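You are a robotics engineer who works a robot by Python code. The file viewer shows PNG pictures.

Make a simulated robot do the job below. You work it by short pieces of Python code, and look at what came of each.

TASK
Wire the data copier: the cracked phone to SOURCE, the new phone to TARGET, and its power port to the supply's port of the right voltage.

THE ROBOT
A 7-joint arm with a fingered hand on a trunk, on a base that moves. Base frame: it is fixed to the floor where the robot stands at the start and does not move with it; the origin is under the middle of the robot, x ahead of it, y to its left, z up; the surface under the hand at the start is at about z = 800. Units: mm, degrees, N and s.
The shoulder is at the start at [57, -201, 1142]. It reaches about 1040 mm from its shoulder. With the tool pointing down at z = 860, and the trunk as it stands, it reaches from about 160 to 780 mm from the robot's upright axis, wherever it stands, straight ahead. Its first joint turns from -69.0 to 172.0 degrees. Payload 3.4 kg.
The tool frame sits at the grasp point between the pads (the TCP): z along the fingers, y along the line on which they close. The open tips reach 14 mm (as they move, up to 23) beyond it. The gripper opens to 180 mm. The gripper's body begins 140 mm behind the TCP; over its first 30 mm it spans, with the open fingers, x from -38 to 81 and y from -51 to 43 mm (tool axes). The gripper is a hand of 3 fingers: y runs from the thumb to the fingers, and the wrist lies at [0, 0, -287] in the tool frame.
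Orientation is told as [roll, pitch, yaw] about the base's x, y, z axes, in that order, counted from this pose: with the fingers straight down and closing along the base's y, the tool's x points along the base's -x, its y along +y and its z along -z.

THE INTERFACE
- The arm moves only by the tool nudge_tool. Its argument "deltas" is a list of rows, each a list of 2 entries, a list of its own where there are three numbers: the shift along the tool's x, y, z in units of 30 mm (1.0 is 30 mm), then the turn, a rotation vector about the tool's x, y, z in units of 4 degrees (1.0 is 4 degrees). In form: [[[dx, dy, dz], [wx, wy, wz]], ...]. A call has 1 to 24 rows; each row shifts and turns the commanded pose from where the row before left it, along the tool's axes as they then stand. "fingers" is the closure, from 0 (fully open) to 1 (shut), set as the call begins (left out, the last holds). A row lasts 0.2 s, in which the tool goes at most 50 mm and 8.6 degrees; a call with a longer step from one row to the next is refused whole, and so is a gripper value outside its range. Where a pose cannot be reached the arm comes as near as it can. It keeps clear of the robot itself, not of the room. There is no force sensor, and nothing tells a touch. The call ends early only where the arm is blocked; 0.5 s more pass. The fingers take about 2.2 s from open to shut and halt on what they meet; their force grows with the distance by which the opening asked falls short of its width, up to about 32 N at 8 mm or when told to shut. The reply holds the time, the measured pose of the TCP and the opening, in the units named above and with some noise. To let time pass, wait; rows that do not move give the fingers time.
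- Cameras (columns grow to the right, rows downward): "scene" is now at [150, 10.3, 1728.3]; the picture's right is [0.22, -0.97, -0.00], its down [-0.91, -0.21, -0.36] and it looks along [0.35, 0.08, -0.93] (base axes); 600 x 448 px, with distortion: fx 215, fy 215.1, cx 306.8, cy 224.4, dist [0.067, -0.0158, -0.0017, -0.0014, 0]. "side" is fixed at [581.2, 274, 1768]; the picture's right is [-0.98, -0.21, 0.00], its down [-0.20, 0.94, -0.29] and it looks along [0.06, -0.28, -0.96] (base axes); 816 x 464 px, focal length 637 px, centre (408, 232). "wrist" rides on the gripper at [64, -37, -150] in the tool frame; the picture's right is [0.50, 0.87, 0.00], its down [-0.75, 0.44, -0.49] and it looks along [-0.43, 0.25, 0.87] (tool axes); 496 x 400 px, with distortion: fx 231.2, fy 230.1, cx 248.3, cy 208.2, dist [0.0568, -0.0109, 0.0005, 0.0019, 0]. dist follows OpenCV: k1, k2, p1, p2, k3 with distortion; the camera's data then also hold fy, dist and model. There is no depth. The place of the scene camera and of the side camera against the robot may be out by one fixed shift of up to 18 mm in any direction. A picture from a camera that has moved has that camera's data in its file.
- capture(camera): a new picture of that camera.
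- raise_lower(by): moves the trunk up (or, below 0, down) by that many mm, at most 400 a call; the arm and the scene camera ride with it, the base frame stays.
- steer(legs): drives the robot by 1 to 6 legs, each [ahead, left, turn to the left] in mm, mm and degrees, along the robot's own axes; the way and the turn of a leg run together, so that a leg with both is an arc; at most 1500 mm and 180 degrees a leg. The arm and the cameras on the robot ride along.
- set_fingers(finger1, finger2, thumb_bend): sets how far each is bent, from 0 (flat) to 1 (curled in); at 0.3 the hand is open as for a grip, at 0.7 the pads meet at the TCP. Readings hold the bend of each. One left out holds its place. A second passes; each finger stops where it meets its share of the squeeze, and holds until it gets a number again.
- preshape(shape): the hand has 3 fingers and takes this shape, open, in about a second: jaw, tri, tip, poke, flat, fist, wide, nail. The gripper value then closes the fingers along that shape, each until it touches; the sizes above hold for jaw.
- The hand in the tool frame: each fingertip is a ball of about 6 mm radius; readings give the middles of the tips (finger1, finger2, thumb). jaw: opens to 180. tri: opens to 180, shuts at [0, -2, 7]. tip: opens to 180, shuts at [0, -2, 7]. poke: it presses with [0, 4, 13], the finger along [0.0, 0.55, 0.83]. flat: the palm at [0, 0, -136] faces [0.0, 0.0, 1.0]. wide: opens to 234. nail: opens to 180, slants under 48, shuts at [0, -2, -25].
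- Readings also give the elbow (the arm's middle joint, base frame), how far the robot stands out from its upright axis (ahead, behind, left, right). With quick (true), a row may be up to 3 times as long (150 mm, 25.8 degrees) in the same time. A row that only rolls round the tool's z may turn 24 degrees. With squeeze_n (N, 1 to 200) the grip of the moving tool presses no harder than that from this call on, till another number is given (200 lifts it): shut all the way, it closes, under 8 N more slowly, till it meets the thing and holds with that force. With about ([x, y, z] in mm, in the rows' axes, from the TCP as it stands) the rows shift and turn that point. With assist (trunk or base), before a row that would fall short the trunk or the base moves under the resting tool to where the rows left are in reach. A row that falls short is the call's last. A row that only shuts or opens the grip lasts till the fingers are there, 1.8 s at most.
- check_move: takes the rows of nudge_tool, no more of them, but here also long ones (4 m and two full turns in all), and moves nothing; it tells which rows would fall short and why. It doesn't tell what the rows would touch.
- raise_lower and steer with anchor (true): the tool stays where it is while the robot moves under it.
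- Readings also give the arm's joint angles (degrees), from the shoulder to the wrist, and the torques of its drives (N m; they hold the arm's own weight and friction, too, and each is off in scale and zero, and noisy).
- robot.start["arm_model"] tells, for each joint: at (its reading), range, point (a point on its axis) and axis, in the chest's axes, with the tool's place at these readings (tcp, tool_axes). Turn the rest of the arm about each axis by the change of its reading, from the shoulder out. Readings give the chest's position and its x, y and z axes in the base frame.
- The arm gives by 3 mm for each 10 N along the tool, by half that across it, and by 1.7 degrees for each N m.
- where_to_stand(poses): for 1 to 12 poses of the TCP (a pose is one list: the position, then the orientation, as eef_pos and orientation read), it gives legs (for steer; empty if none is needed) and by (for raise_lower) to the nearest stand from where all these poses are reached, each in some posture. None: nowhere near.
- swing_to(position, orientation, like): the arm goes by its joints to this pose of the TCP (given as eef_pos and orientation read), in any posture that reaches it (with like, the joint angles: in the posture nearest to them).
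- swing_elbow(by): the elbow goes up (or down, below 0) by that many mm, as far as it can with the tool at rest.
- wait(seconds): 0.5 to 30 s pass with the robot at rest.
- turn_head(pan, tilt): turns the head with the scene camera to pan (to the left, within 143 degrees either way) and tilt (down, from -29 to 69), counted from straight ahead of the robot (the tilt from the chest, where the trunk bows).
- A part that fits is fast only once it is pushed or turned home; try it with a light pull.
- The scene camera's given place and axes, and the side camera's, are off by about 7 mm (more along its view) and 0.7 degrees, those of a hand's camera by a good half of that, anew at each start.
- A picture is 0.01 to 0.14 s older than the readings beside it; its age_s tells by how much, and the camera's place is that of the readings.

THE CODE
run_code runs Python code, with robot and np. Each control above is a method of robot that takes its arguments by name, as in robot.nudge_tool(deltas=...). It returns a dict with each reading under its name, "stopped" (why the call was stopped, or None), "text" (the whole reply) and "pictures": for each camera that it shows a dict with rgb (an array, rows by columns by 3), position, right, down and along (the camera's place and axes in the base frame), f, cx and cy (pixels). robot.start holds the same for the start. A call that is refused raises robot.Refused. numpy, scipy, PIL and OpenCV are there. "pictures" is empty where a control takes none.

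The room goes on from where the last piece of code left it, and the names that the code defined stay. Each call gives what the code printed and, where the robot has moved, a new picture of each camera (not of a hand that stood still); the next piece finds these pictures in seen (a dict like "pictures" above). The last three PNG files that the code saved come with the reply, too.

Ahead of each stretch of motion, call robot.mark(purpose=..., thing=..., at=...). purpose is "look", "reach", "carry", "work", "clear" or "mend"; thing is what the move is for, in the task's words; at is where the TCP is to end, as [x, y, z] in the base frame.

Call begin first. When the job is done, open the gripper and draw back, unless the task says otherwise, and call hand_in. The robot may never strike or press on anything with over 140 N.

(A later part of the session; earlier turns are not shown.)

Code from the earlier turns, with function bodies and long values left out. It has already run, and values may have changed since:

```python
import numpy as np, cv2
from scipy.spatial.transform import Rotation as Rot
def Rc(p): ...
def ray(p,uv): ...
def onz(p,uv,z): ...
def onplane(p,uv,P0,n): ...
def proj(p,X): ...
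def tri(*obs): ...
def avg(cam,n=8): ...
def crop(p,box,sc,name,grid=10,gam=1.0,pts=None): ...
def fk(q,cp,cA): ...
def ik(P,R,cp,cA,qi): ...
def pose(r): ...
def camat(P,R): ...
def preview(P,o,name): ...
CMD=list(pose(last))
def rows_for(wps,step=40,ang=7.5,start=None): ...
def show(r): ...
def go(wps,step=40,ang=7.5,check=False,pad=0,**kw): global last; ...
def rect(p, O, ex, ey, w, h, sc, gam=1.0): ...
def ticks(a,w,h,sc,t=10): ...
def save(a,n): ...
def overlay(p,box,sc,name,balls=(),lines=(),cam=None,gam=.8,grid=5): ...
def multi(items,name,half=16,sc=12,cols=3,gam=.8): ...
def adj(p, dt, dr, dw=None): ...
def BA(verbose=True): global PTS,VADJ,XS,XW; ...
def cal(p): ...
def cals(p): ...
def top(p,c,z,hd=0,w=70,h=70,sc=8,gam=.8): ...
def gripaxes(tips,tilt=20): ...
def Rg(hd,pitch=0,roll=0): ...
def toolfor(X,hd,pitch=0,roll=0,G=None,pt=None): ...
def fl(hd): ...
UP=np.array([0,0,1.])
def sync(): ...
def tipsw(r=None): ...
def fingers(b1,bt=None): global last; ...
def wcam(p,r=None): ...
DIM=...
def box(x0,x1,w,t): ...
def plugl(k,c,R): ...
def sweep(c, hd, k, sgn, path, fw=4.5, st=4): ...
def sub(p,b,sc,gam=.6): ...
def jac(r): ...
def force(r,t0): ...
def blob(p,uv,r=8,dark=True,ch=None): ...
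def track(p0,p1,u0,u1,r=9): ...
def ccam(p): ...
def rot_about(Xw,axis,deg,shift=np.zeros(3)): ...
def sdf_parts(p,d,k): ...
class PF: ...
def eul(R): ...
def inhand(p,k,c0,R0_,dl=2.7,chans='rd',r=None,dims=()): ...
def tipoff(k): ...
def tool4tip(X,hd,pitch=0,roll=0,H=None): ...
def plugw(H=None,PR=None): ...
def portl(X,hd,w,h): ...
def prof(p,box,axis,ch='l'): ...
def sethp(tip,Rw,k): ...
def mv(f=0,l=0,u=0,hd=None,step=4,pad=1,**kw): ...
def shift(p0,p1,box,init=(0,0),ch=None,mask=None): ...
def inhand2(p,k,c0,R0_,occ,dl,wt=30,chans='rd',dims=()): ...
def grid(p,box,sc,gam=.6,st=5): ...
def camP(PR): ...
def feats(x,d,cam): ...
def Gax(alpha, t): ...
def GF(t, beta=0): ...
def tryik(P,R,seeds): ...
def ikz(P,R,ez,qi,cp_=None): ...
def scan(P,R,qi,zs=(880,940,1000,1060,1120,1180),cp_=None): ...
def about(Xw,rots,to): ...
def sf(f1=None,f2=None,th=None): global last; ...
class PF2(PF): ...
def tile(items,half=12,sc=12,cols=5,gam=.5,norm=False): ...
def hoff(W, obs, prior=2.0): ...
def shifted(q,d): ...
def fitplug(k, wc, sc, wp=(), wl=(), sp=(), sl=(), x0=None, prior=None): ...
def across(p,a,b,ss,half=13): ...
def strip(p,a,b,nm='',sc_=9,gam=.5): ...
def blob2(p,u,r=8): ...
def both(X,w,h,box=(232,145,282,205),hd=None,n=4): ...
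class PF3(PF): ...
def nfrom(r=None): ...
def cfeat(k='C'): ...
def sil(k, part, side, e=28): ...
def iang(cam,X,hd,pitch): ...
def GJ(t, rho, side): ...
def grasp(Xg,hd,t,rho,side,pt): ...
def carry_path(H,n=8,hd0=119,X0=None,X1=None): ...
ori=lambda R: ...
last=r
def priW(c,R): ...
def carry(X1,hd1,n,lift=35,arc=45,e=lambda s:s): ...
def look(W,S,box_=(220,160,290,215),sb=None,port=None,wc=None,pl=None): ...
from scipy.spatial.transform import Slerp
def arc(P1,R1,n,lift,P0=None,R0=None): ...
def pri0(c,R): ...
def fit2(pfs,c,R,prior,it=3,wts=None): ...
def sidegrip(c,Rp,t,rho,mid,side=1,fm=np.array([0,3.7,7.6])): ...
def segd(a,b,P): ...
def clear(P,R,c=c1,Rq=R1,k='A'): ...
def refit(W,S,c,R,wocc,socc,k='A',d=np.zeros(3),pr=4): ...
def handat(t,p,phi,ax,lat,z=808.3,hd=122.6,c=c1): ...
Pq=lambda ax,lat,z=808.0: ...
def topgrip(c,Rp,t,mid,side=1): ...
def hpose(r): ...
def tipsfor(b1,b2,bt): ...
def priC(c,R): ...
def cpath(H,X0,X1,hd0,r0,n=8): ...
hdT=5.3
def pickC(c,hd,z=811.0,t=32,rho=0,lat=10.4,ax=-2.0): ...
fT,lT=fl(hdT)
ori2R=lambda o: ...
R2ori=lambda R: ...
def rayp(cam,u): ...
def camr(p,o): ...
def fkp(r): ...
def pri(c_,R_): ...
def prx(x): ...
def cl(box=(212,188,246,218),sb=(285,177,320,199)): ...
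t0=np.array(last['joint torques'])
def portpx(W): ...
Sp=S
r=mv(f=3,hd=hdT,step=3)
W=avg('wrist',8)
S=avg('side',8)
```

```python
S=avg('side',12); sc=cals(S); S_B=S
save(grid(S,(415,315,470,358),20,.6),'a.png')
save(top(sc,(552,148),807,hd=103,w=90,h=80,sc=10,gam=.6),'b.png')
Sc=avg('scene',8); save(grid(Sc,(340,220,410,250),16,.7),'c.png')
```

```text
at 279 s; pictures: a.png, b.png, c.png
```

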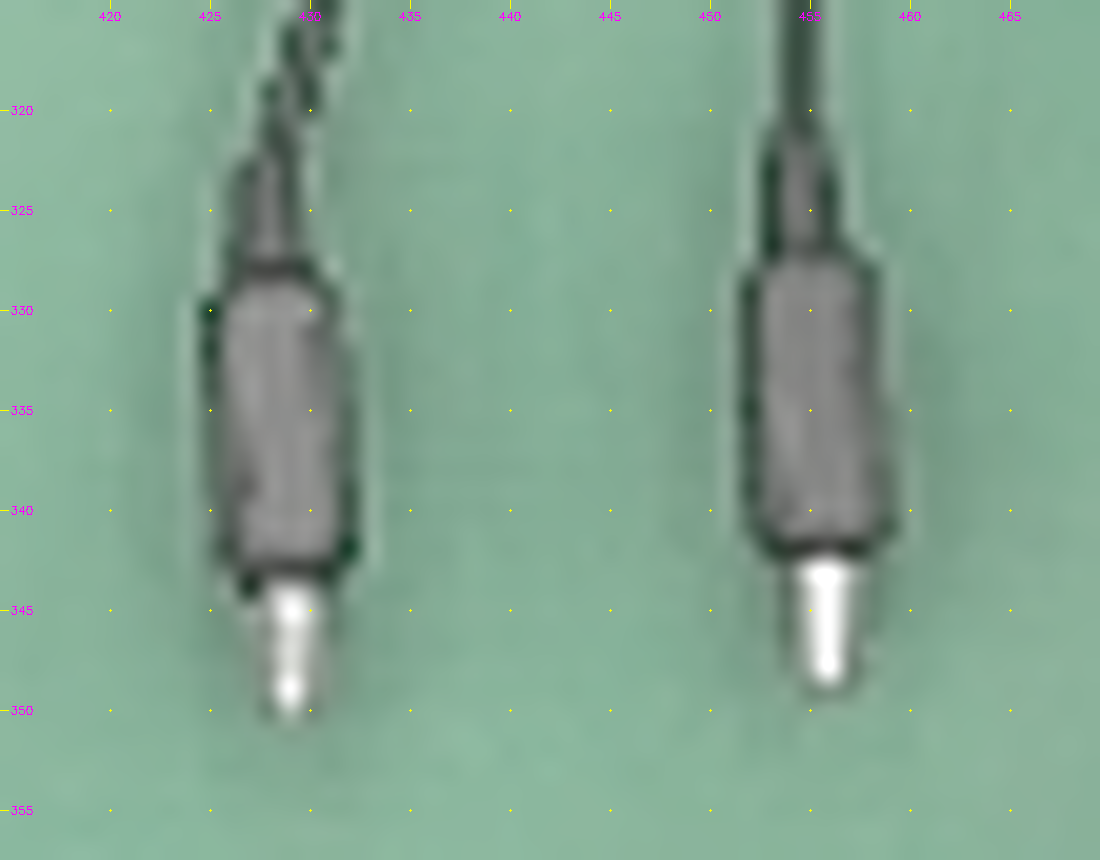

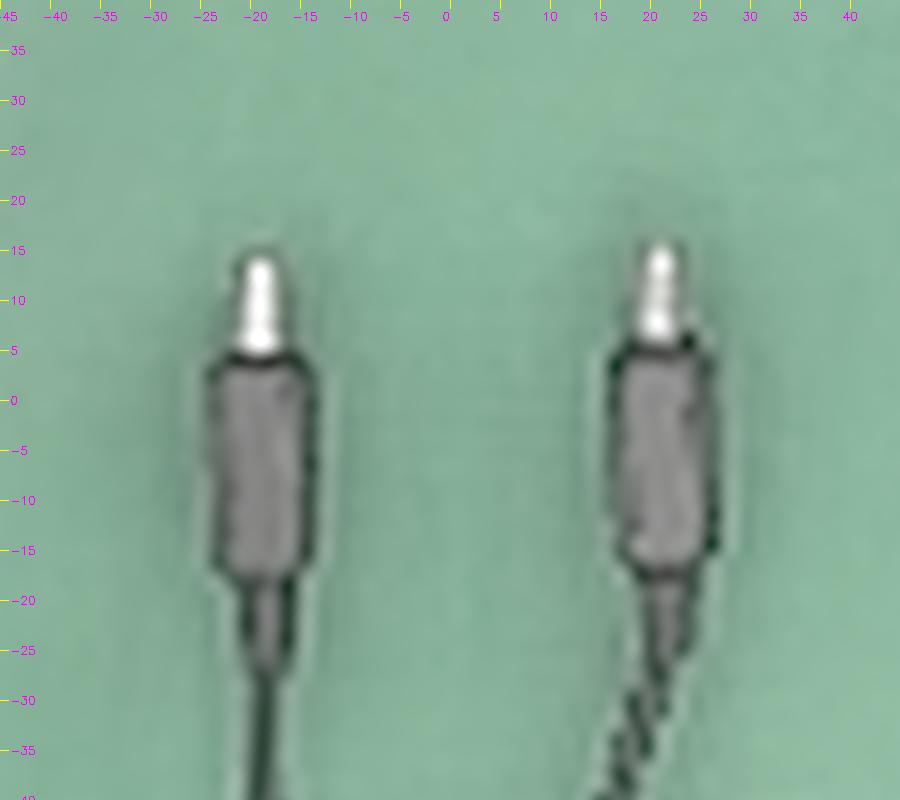

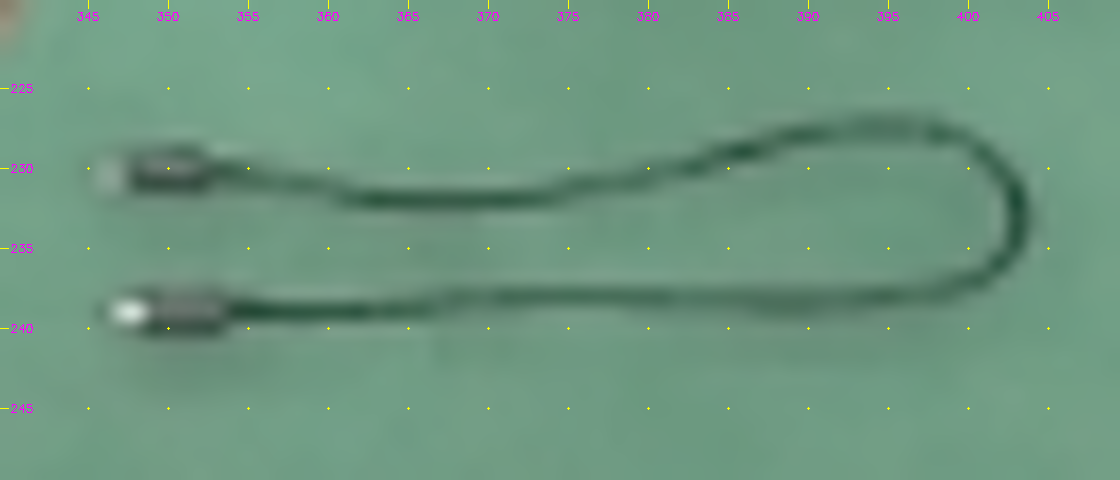

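```python
robot.mark(purpose='clear',thing='white cable, USB-C plug',at=[float(v) for v in CMD[0]-12*fT+40*UP])
r=mv(f=-9.5,hd=hdT,step=5,pad=0); print(force(r,t0))
r=sf(.69,.69,.60); print(force(r,t0))
hdB=104.; fB,lB=fl(hdB); cB=np.array([573.9,147.2,806.5]); RB=Rg(hdB,0,0)
def gripB(c,hd,t=18,psi=9,x2=-6.5,gap=12.3,z1=807.4,tl=None):
    tl=tipsfor(.695,.695,.60) if tl is None else tl
    R=Rg(hd,t,0)@ori2R([0,0,psi]); f_,l_=fl(hd)
    P=np.r_[(c+x2*f_+gap*l_)[:2],0]-R@tl[1]; P[2]=z1-(R@tl[0])[2]; return P,R
Pg,Rgw=gripB(cB,hdB); print(Pg,R2ori(Rgw),((Pg+tipsfor(.695,.695,.60)@Rgw.T-cB)@RB).round(1))
W=avg('wrist',4); S=avg('side',4); save(grid(S,(285,172,330,202),20,.9),'c.png'); save(grid(W,(205,160,275,220),14,.7),'b.png')
```

```text
t 280.4 pos [803.7, -25.4, 850.0] ori [-0.7, -11.8, 21.4] w 7.8 stop None
 tips [[8.9, 4.8, 8.6], [-8.2, 3.8, 8.2], [0.0, -16.2, 7.6]] q [96.4, 45.7, -89.9, 68.4, -91.5, 77.6, 91.3] tq [23.0, 1.06, 11.31, -1.4, -0.06, -0.57, -0.19] cmd [803.6 -28.4 848.4] [ -0.7 -12.   21.5]
(array([-2.6,  2.2,  0.2]), array([ 0.6,  0.9, -0.5,  0.6, -0. , -0. ,  0.1]))
bend [0.69, 0.69, 0.59] tips [[7.2, 2.6, 8.0], [-8.2, 3.8, 8.2], [-0.5, -31.8, 8.1]] pos [802.3, -25.2, 849.6] [-0.6, -11.7, 21.4] None
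(array([-5.8,  3.8,  0.2]), array([ 0.1,  0.4, -0.3, -0.1,  0.1, -0. , -0. ]))
[570.02 130.95 816.83] [ -2.91 -17.77 113.45] [[-19.6  10.1   0.9]
 [ -6.5  12.3   5.2]
 [ -8.3 -20.5   4.8]]
at 282 s; pictures: scene, wrist, side, c.png, b.png
```

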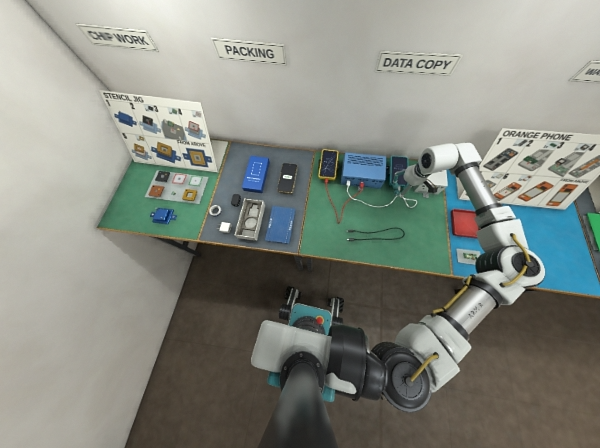

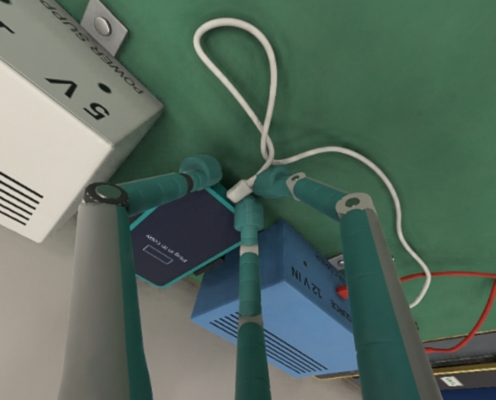

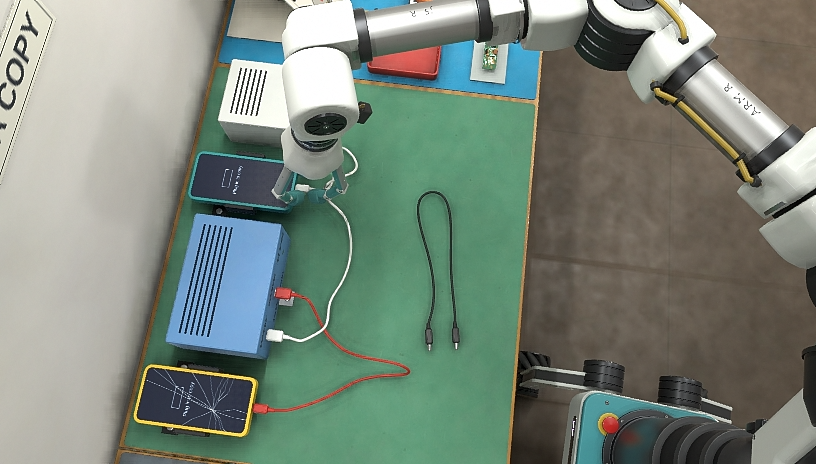

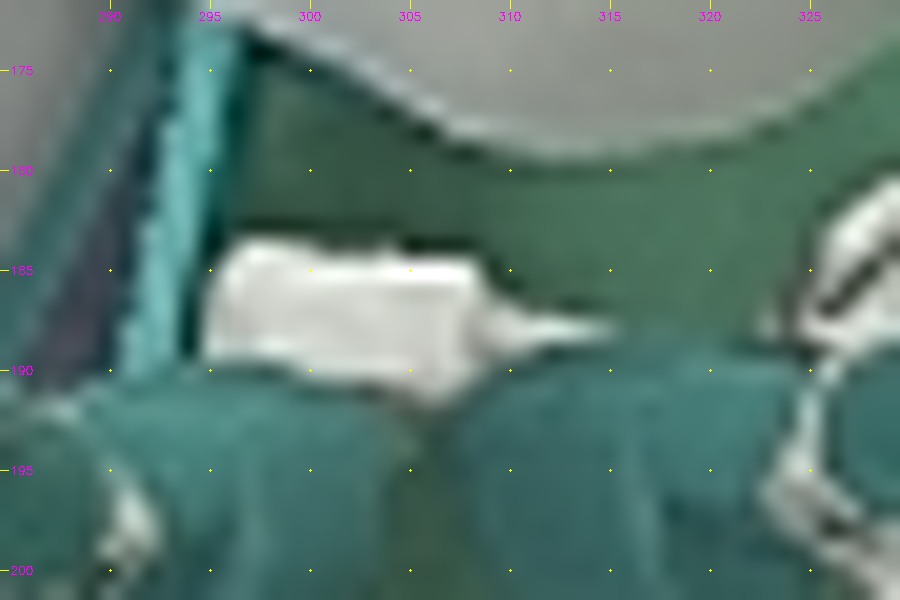

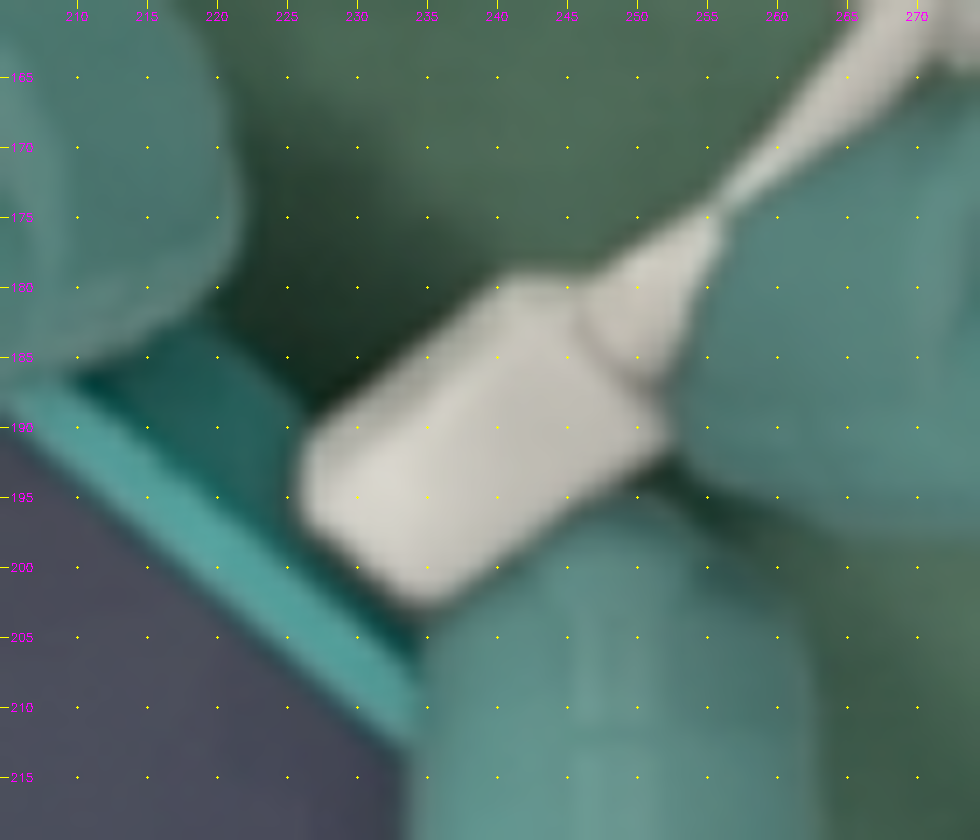

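```python
Pg,Rgw=gripB(cB,hdB,t=16,x2=-7)
P0_,Ra=CMD[0].copy(),CMD[1].copy(); Ph_=Pg+UP*28
w1=[(P0_-4*fT+6*lT+1*UP,Ra),(P0_-9*fT+8*lT+20*UP,Ra)]
Pa=w1[-1][0]; sl=Slerp([0,1],Rot.from_matrix([Ra,Rgw])); n=12
for s in np.linspace(0,1,n+1)[1:]:
    e=np.array([1-(1-s)**1.5,s**1.15*(1.35-.35*s),s]); w1.append((Pa+(Ph_-Pa)*e+UP*28*np.sin(np.pi*s),sl(s).as_matrix()))
rows,_=rows_for(w1,45,8.3); txt=robot.check_move(deltas=rows)['text']; print(len(rows),txt)
if 'every row' in txt:
    robot.mark(purpose='reach',thing='black power cable, plug for the supply',at=[float(v) for v in Pg])
    r=go(w1,step=45,ang=8.3,pad=1); t0=np.array(r['joint torques']); print(np.array(r['eef_pos'])-CMD[0],r['elbow'])
    W=avg('wrist',6); S=avg('side',4); u=proj(ccam(W),cB).astype(int)
    look(W,S,(u[0]-30,u[1]-30,u[0]+30,u[1]+25),pl=plugl('B',cB,RB),sb=(405,315,465,358))
```

```text
14 every row is in reach
fingertips at the last pose, as now bent (base frame): [[570.0, 126.0, 836.0], [564.0, 140.0, 840.0], [599.0, 146.0, 839.0]]
t 285.7 pos [571.0, 132.3, 846.5] ori [-2.6, -16.0, 113.0] w 19.3 stop None
 tips [[7.6, 4.1, 8.6], [-6.9, 4.4, 8.9], [-0.8, -28.6, 7.9]] q [91.9, 52.8, -87.8, 105.2, -81.0, 78.9, 28.4] tq [17.73, 0.76, 11.76, 0.57, 0.93, -0.14, -0.2] cmd [570.1 130.6 844.7] [ -2.6 -15.8 113.4]
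[0.9  1.65 1.84] [397.4, -244.1, 1119.6]
at 286 s; pictures: scene, wrist, side, a.png, c.png
```

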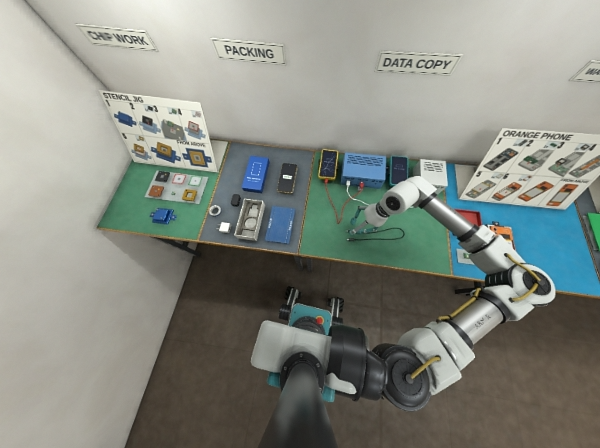

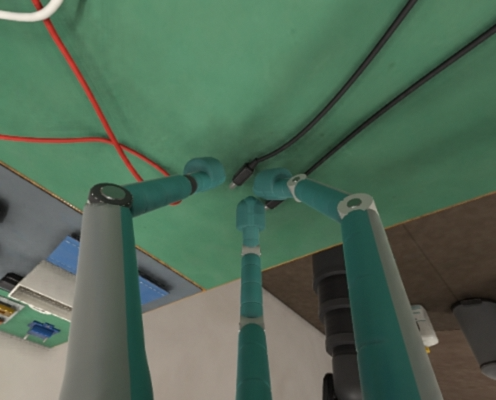

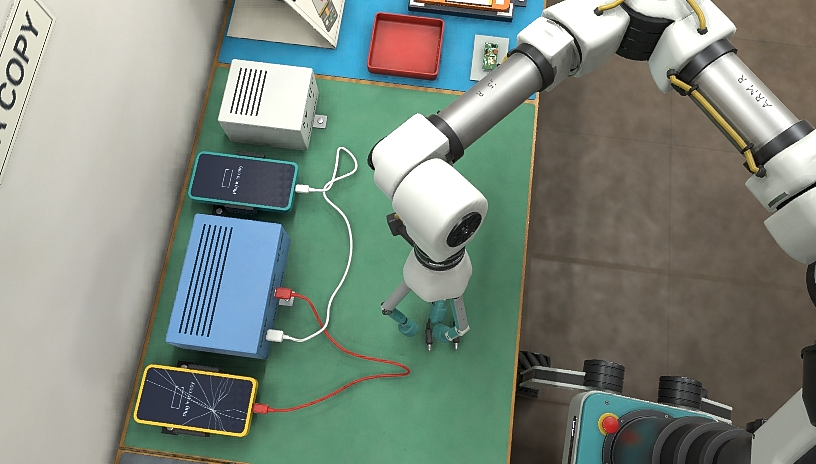

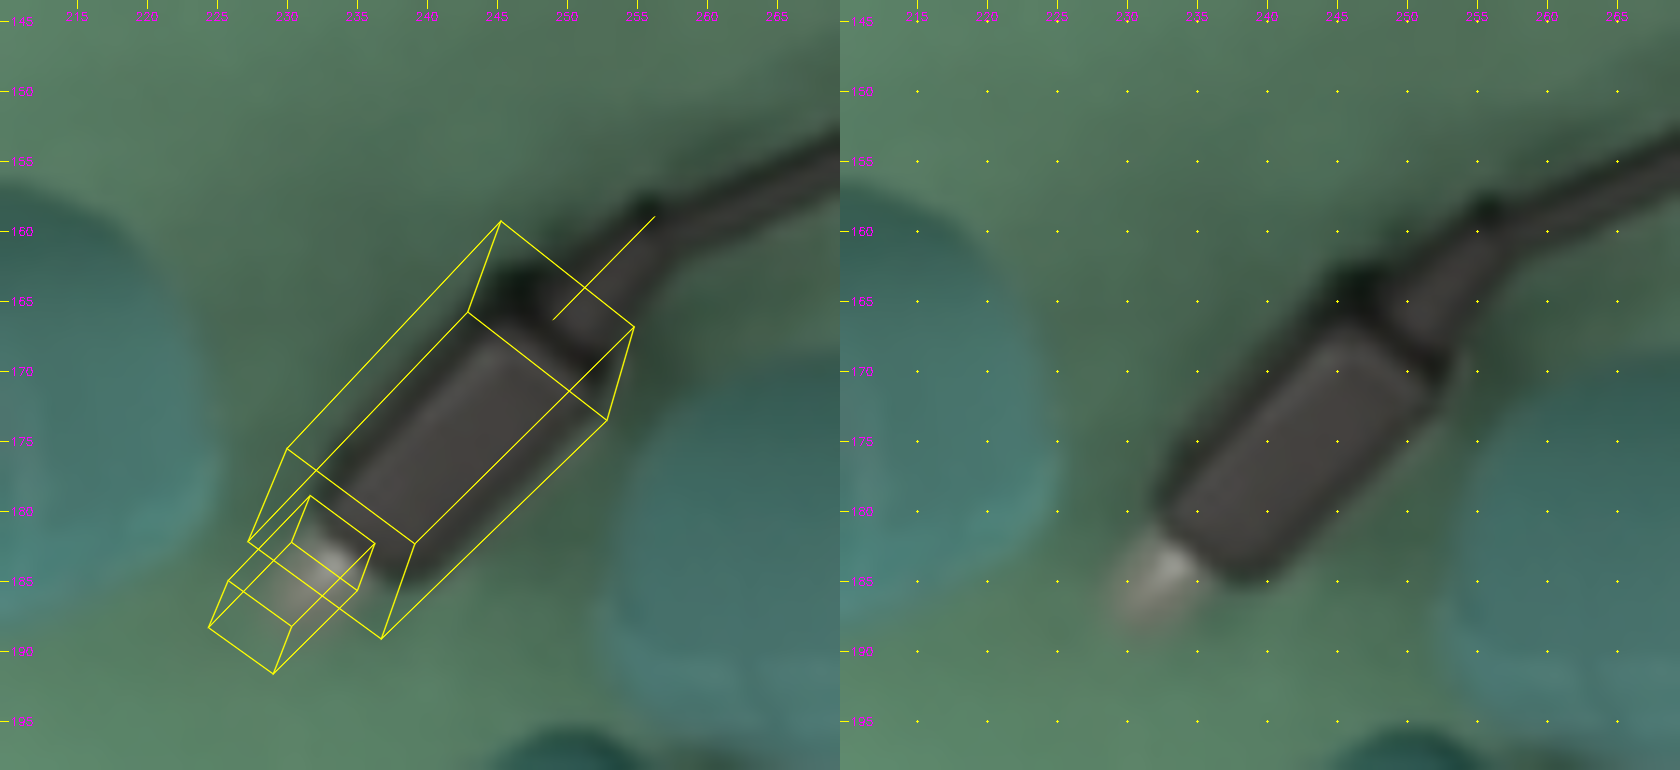

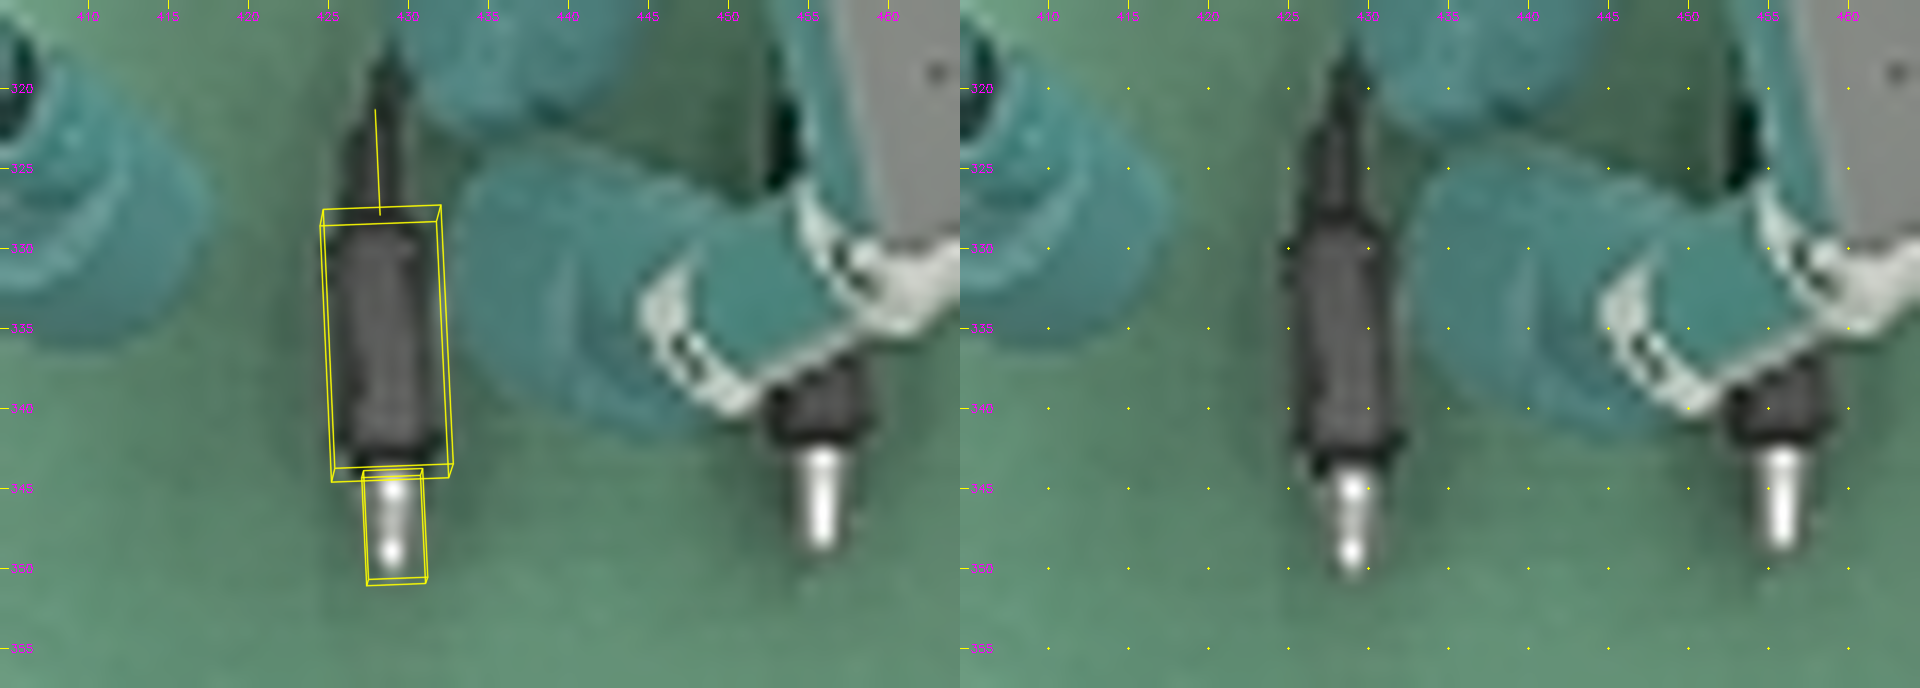

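```python
wc=ccam(W); sc=cals(S); dh=np.array([.5,1.2,1.8])
DIM['B']=dict(L=22.5,W=10,T=10,sl=9.5,sw=5.5,st=5.5,r=2.0,rr=(3.3,2.4))
c_i=onz(shifted(wc,dh),(242.2,174.2),806); print(c_i)
pw=PF3(W,shifted(wc,dh),'B',c_i,RB,chans='rg',occ=[[(256,150),(275,150),(275,200),(253,200),(254,176),(259,170),(258,163)]])
pw.fit(lambda c_,R_:np.r_[(c_[2]-806)/.1,eul(R_)[1:]/.3],dims=('L','W','T','r','sl'),it=3); print(pw.c,eul(pw.R),pw.d,pw.rms); pw.show('a.png')
ps=PF3(S_B,cals(S_B),'B',np.r_[cB[:2],806],RB,chans='rg',sig=.65,occ=[[(420,310),(440,310),(440,321),(420,321)]])
ps.fit(lambda c_,R_:np.r_[(c_[2]-806)/.1,eul(R_)[1:]/.3],dims=('L','W','sl'),it=3); print(ps.c,eul(ps.R),ps.d,ps.rms); ps.show('c.png')
```

```text
[573.12 148.43 806.  ]
[573.1  148.   805.93] [103.99   0.13   0.03] {'L': np.float64(22.24385981929613), 'W': np.float64(8.219236285380944), 'T': np.float64(9.479916678842859), 'sl': np.float64(7.875231867245753), 'sw': 5.5, 'st': 5.5, 'r': np.float64(1.542181796775461), 'rr': (3.3, 2.4)} 4.36761969636099
[574.01 147.55 806.08] [105.04  -0.17   0.14] {'L': np.float64(21.85288687918458), 'W': np.float64(9.540045241206043), 'T': 10, 'sl': np.float64(9.365044490444467), 'sw': 5.5, 'st': 5.5, 'r': 2.0, 'rr': (3.3, 2.4)} 13.221461315966632
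at 286 s; pictures: a.png, c.png
```

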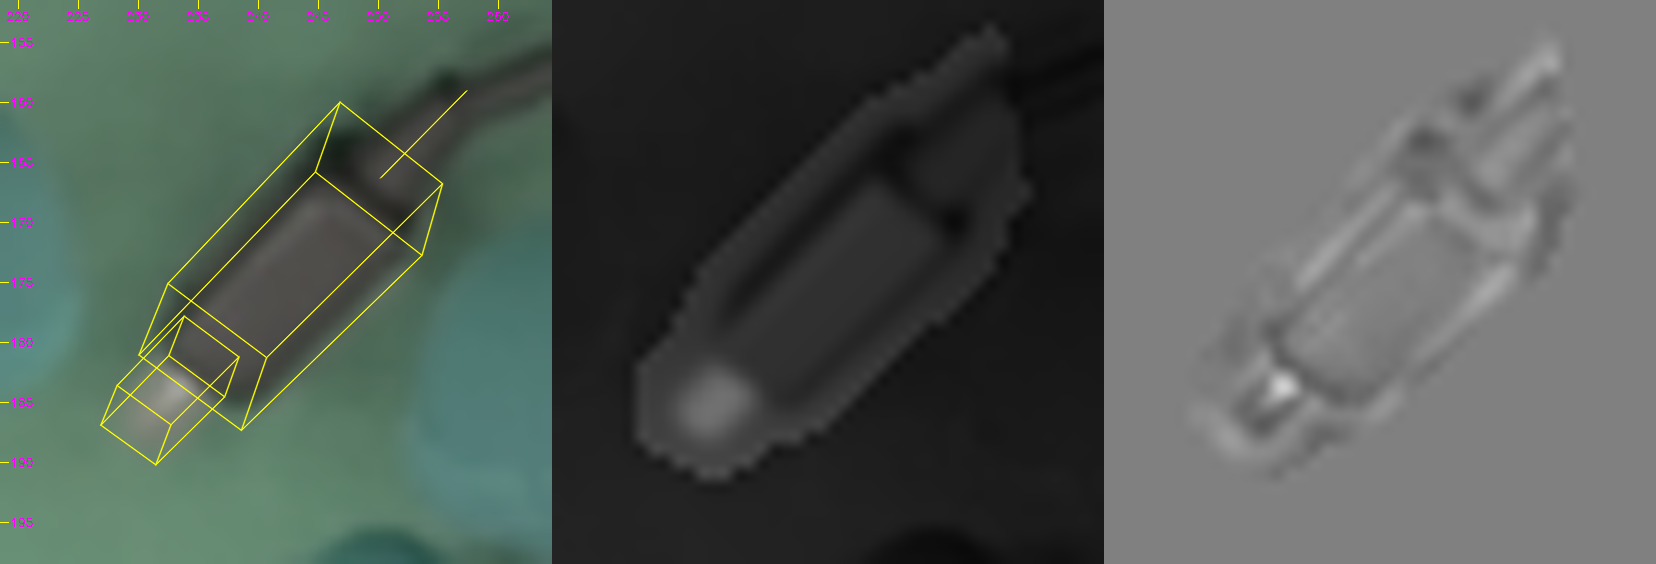

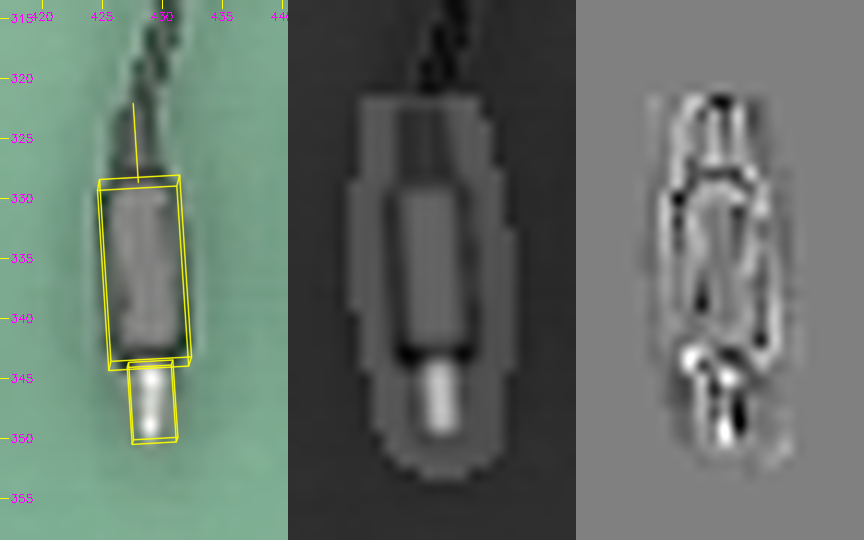

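```python
DIM['B']=dict(L=22,W=9.5,T=9.5,sl=9.5,sw=5.5,st=5.5,r=1.8,rr=(3.3,2.4))
cB=np.array([573.3,147.9,805.8]); hdB=104.3; RB=Rg(hdB,0,0); fB,lB=fl(hdB)
def gripB(c,hd,t=14,psi=15,rho=4,x2=-7,gap=11.8,z1=807.3,tl=None):
    tl=tipsfor(.695,.695,.60) if tl is None else tl
    R=Rg(hd,t,rho)@ori2R([0,0,psi]); f_,l_=fl(hd)
    P=np.r_[(c+x2*f_+gap*l_)[:2],0]-R@tl[1]; P[2]=z1-(R@tl[0])[2]; return P,R
tl=np.array(last['fingertips'])
Pg,Rgw=gripB(cB,hdB,tl=tl); print(Pg,R2ori(Rgw),((Pg+tl@Rgw.T-cB)@RB).round(1))
Pc=Pg-np.array([.5,1.2,.8])
r=go([(Pc+UP*9+1.5*lB,Rgw,11),(Pc+UP*3+.7*lB,Rgw),(Pc,Rgw)],pad=1,squeeze_n=20); print(force(r,t0),((tipsw()-cB)@RB).round(1))
W=avg('wrist',6); S=avg('side',4); dh=np.array(r['eef_pos'])-CMD[0]
look(W,S,(208,165,268,220),wc=shifted(ccam(W),dh),pl=plugl('B',cB,RB),sb=(405,315,465,358))
```

```text
[571.86 132.66 817.52] [  0.16 -14.55 119.77] [[-20.5   7.7   1.5]
 [ -7.   11.8   4.9]
 [ -4.1 -21.6   4.2]]
t 287.0 pos [570.8, 132.4, 817.0] ori [0.4, -14.8, 119.5] w 19.3 stop None
 tips [[7.6, 4.1, 8.6], [-6.9, 4.4, 8.9], [-0.8, -28.6, 7.9]] q [90.3, 49.0, -89.4, 100.8, -81.7, 81.3, 20.8] tq [18.49, -0.08, 11.57, 0.51, 0.85, -0.15, -0.21] cmd [571.4 131.5 816.7] [  0.2 -14.5 119.8]
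(array([-0.2, -0.1,  0.2]), array([ 0.8, -0.8, -0.1, -0. , -0. ,  0. , -0. ])) [[-20.5   8.9   1. ]
 [ -6.9  12.9   4.4]
 [ -4.2 -20.5   3.6]]
at 287 s; pictures: scene, wrist, side, a.png, c.png
```

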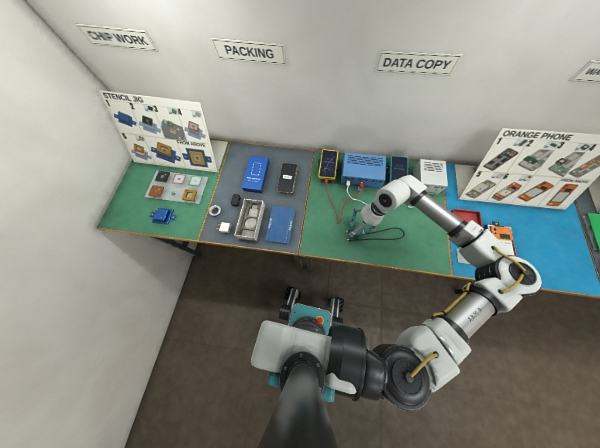

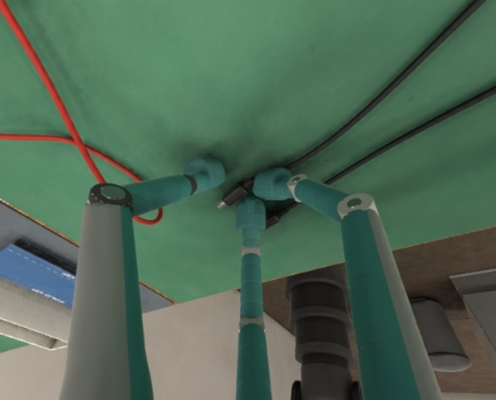

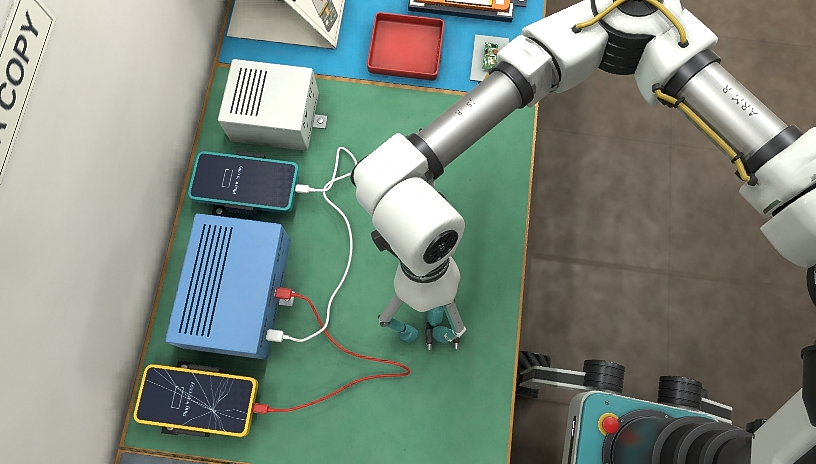

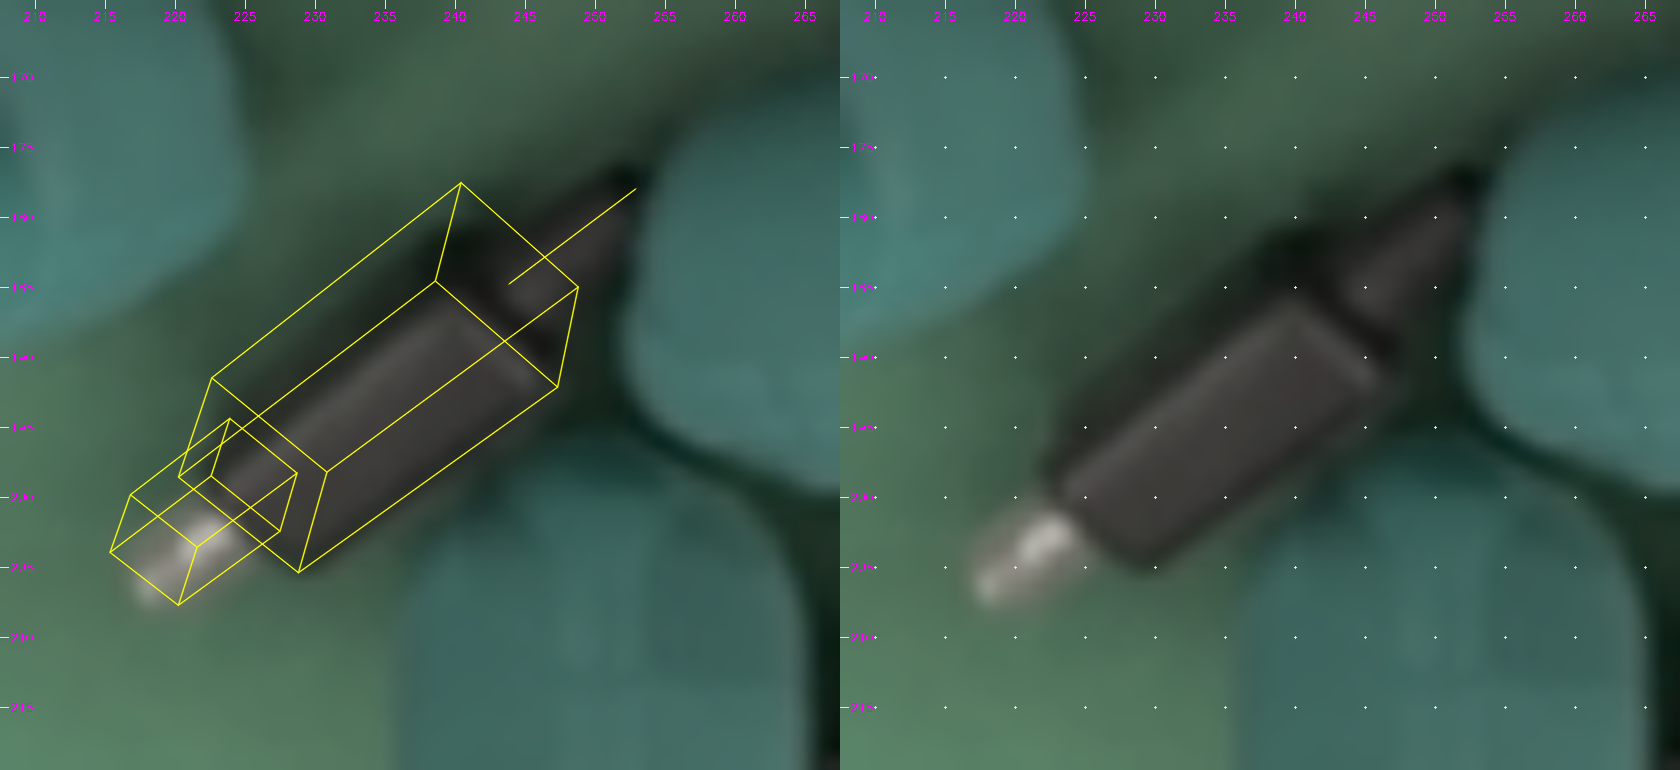

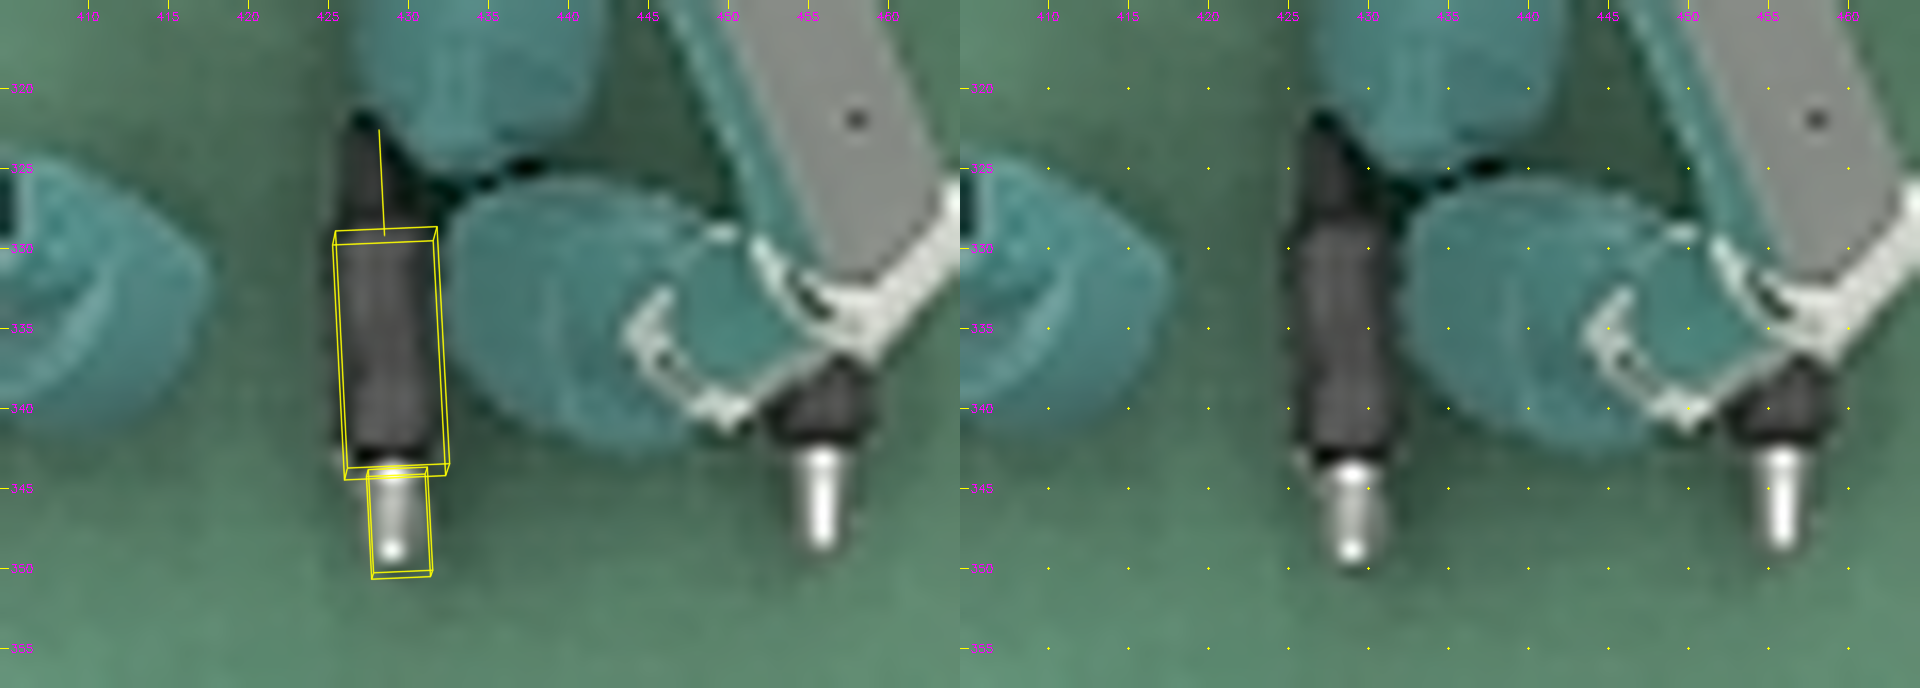

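```python
r=go([(CMD[0]-1.2*UP-.8*lB+.4*fB,Rgw)],pad=0); print(force(r,t0))
r=sf(.705,.705,.683); print(force(r,t0),((tipsw()-cB)@RB).round(1))
W=avg('wrist',6); S=avg('side',4); dh=np.array(r['eef_pos'])-CMD[0]
look(W,S,(208,165,268,220),wc=ccam(W),pl=plugl('B',cB,RB),sb=(405,315,465,358))
```

```text
t 287.8 pos [573.9, 132.6, 815.8] ori [0.4, -14.8, 119.5] w 19.6 stop None
 tips [[8.5, 5.0, 8.1], [-6.9, 4.4, 8.9], [-0.8, -28.6, 7.9]] q [90.2, 48.9, -89.5, 100.7, -81.9, 81.2, 20.9] tq [18.56, 0.81, 11.69, 0.74, 0.88, -0.1, -0.23] cmd [572.  132.  815.5] [  0.2 -14.5 119.8]
(array([-0.1,  0.3, -0.3]), array([ 0.7, -0.1, -0.2,  0.2, -0. , -0. , -0. ]))
bend [0.7, 0.69, 0.68] tips [[6.0, 4.3, 6.9], [-5.8, 4.7, 7.2], [-0.3, -13.5, 7.8]] pos [573.6, 132.4, 815.7] [0.4, -14.8, 119.5] None
(array([-0. ,  0.4, -0.9]), array([ 0.7, -0.5, -0.3, -0.1, -0. ,  0. , -0. ])) [[-20.1   6.7   1.7]
 [ -9.2  10.1   4.5]
 [ -9.3  -8.8   2.3]]
at 289 s; pictures: scene, wrist, side, a.png, c.png
```

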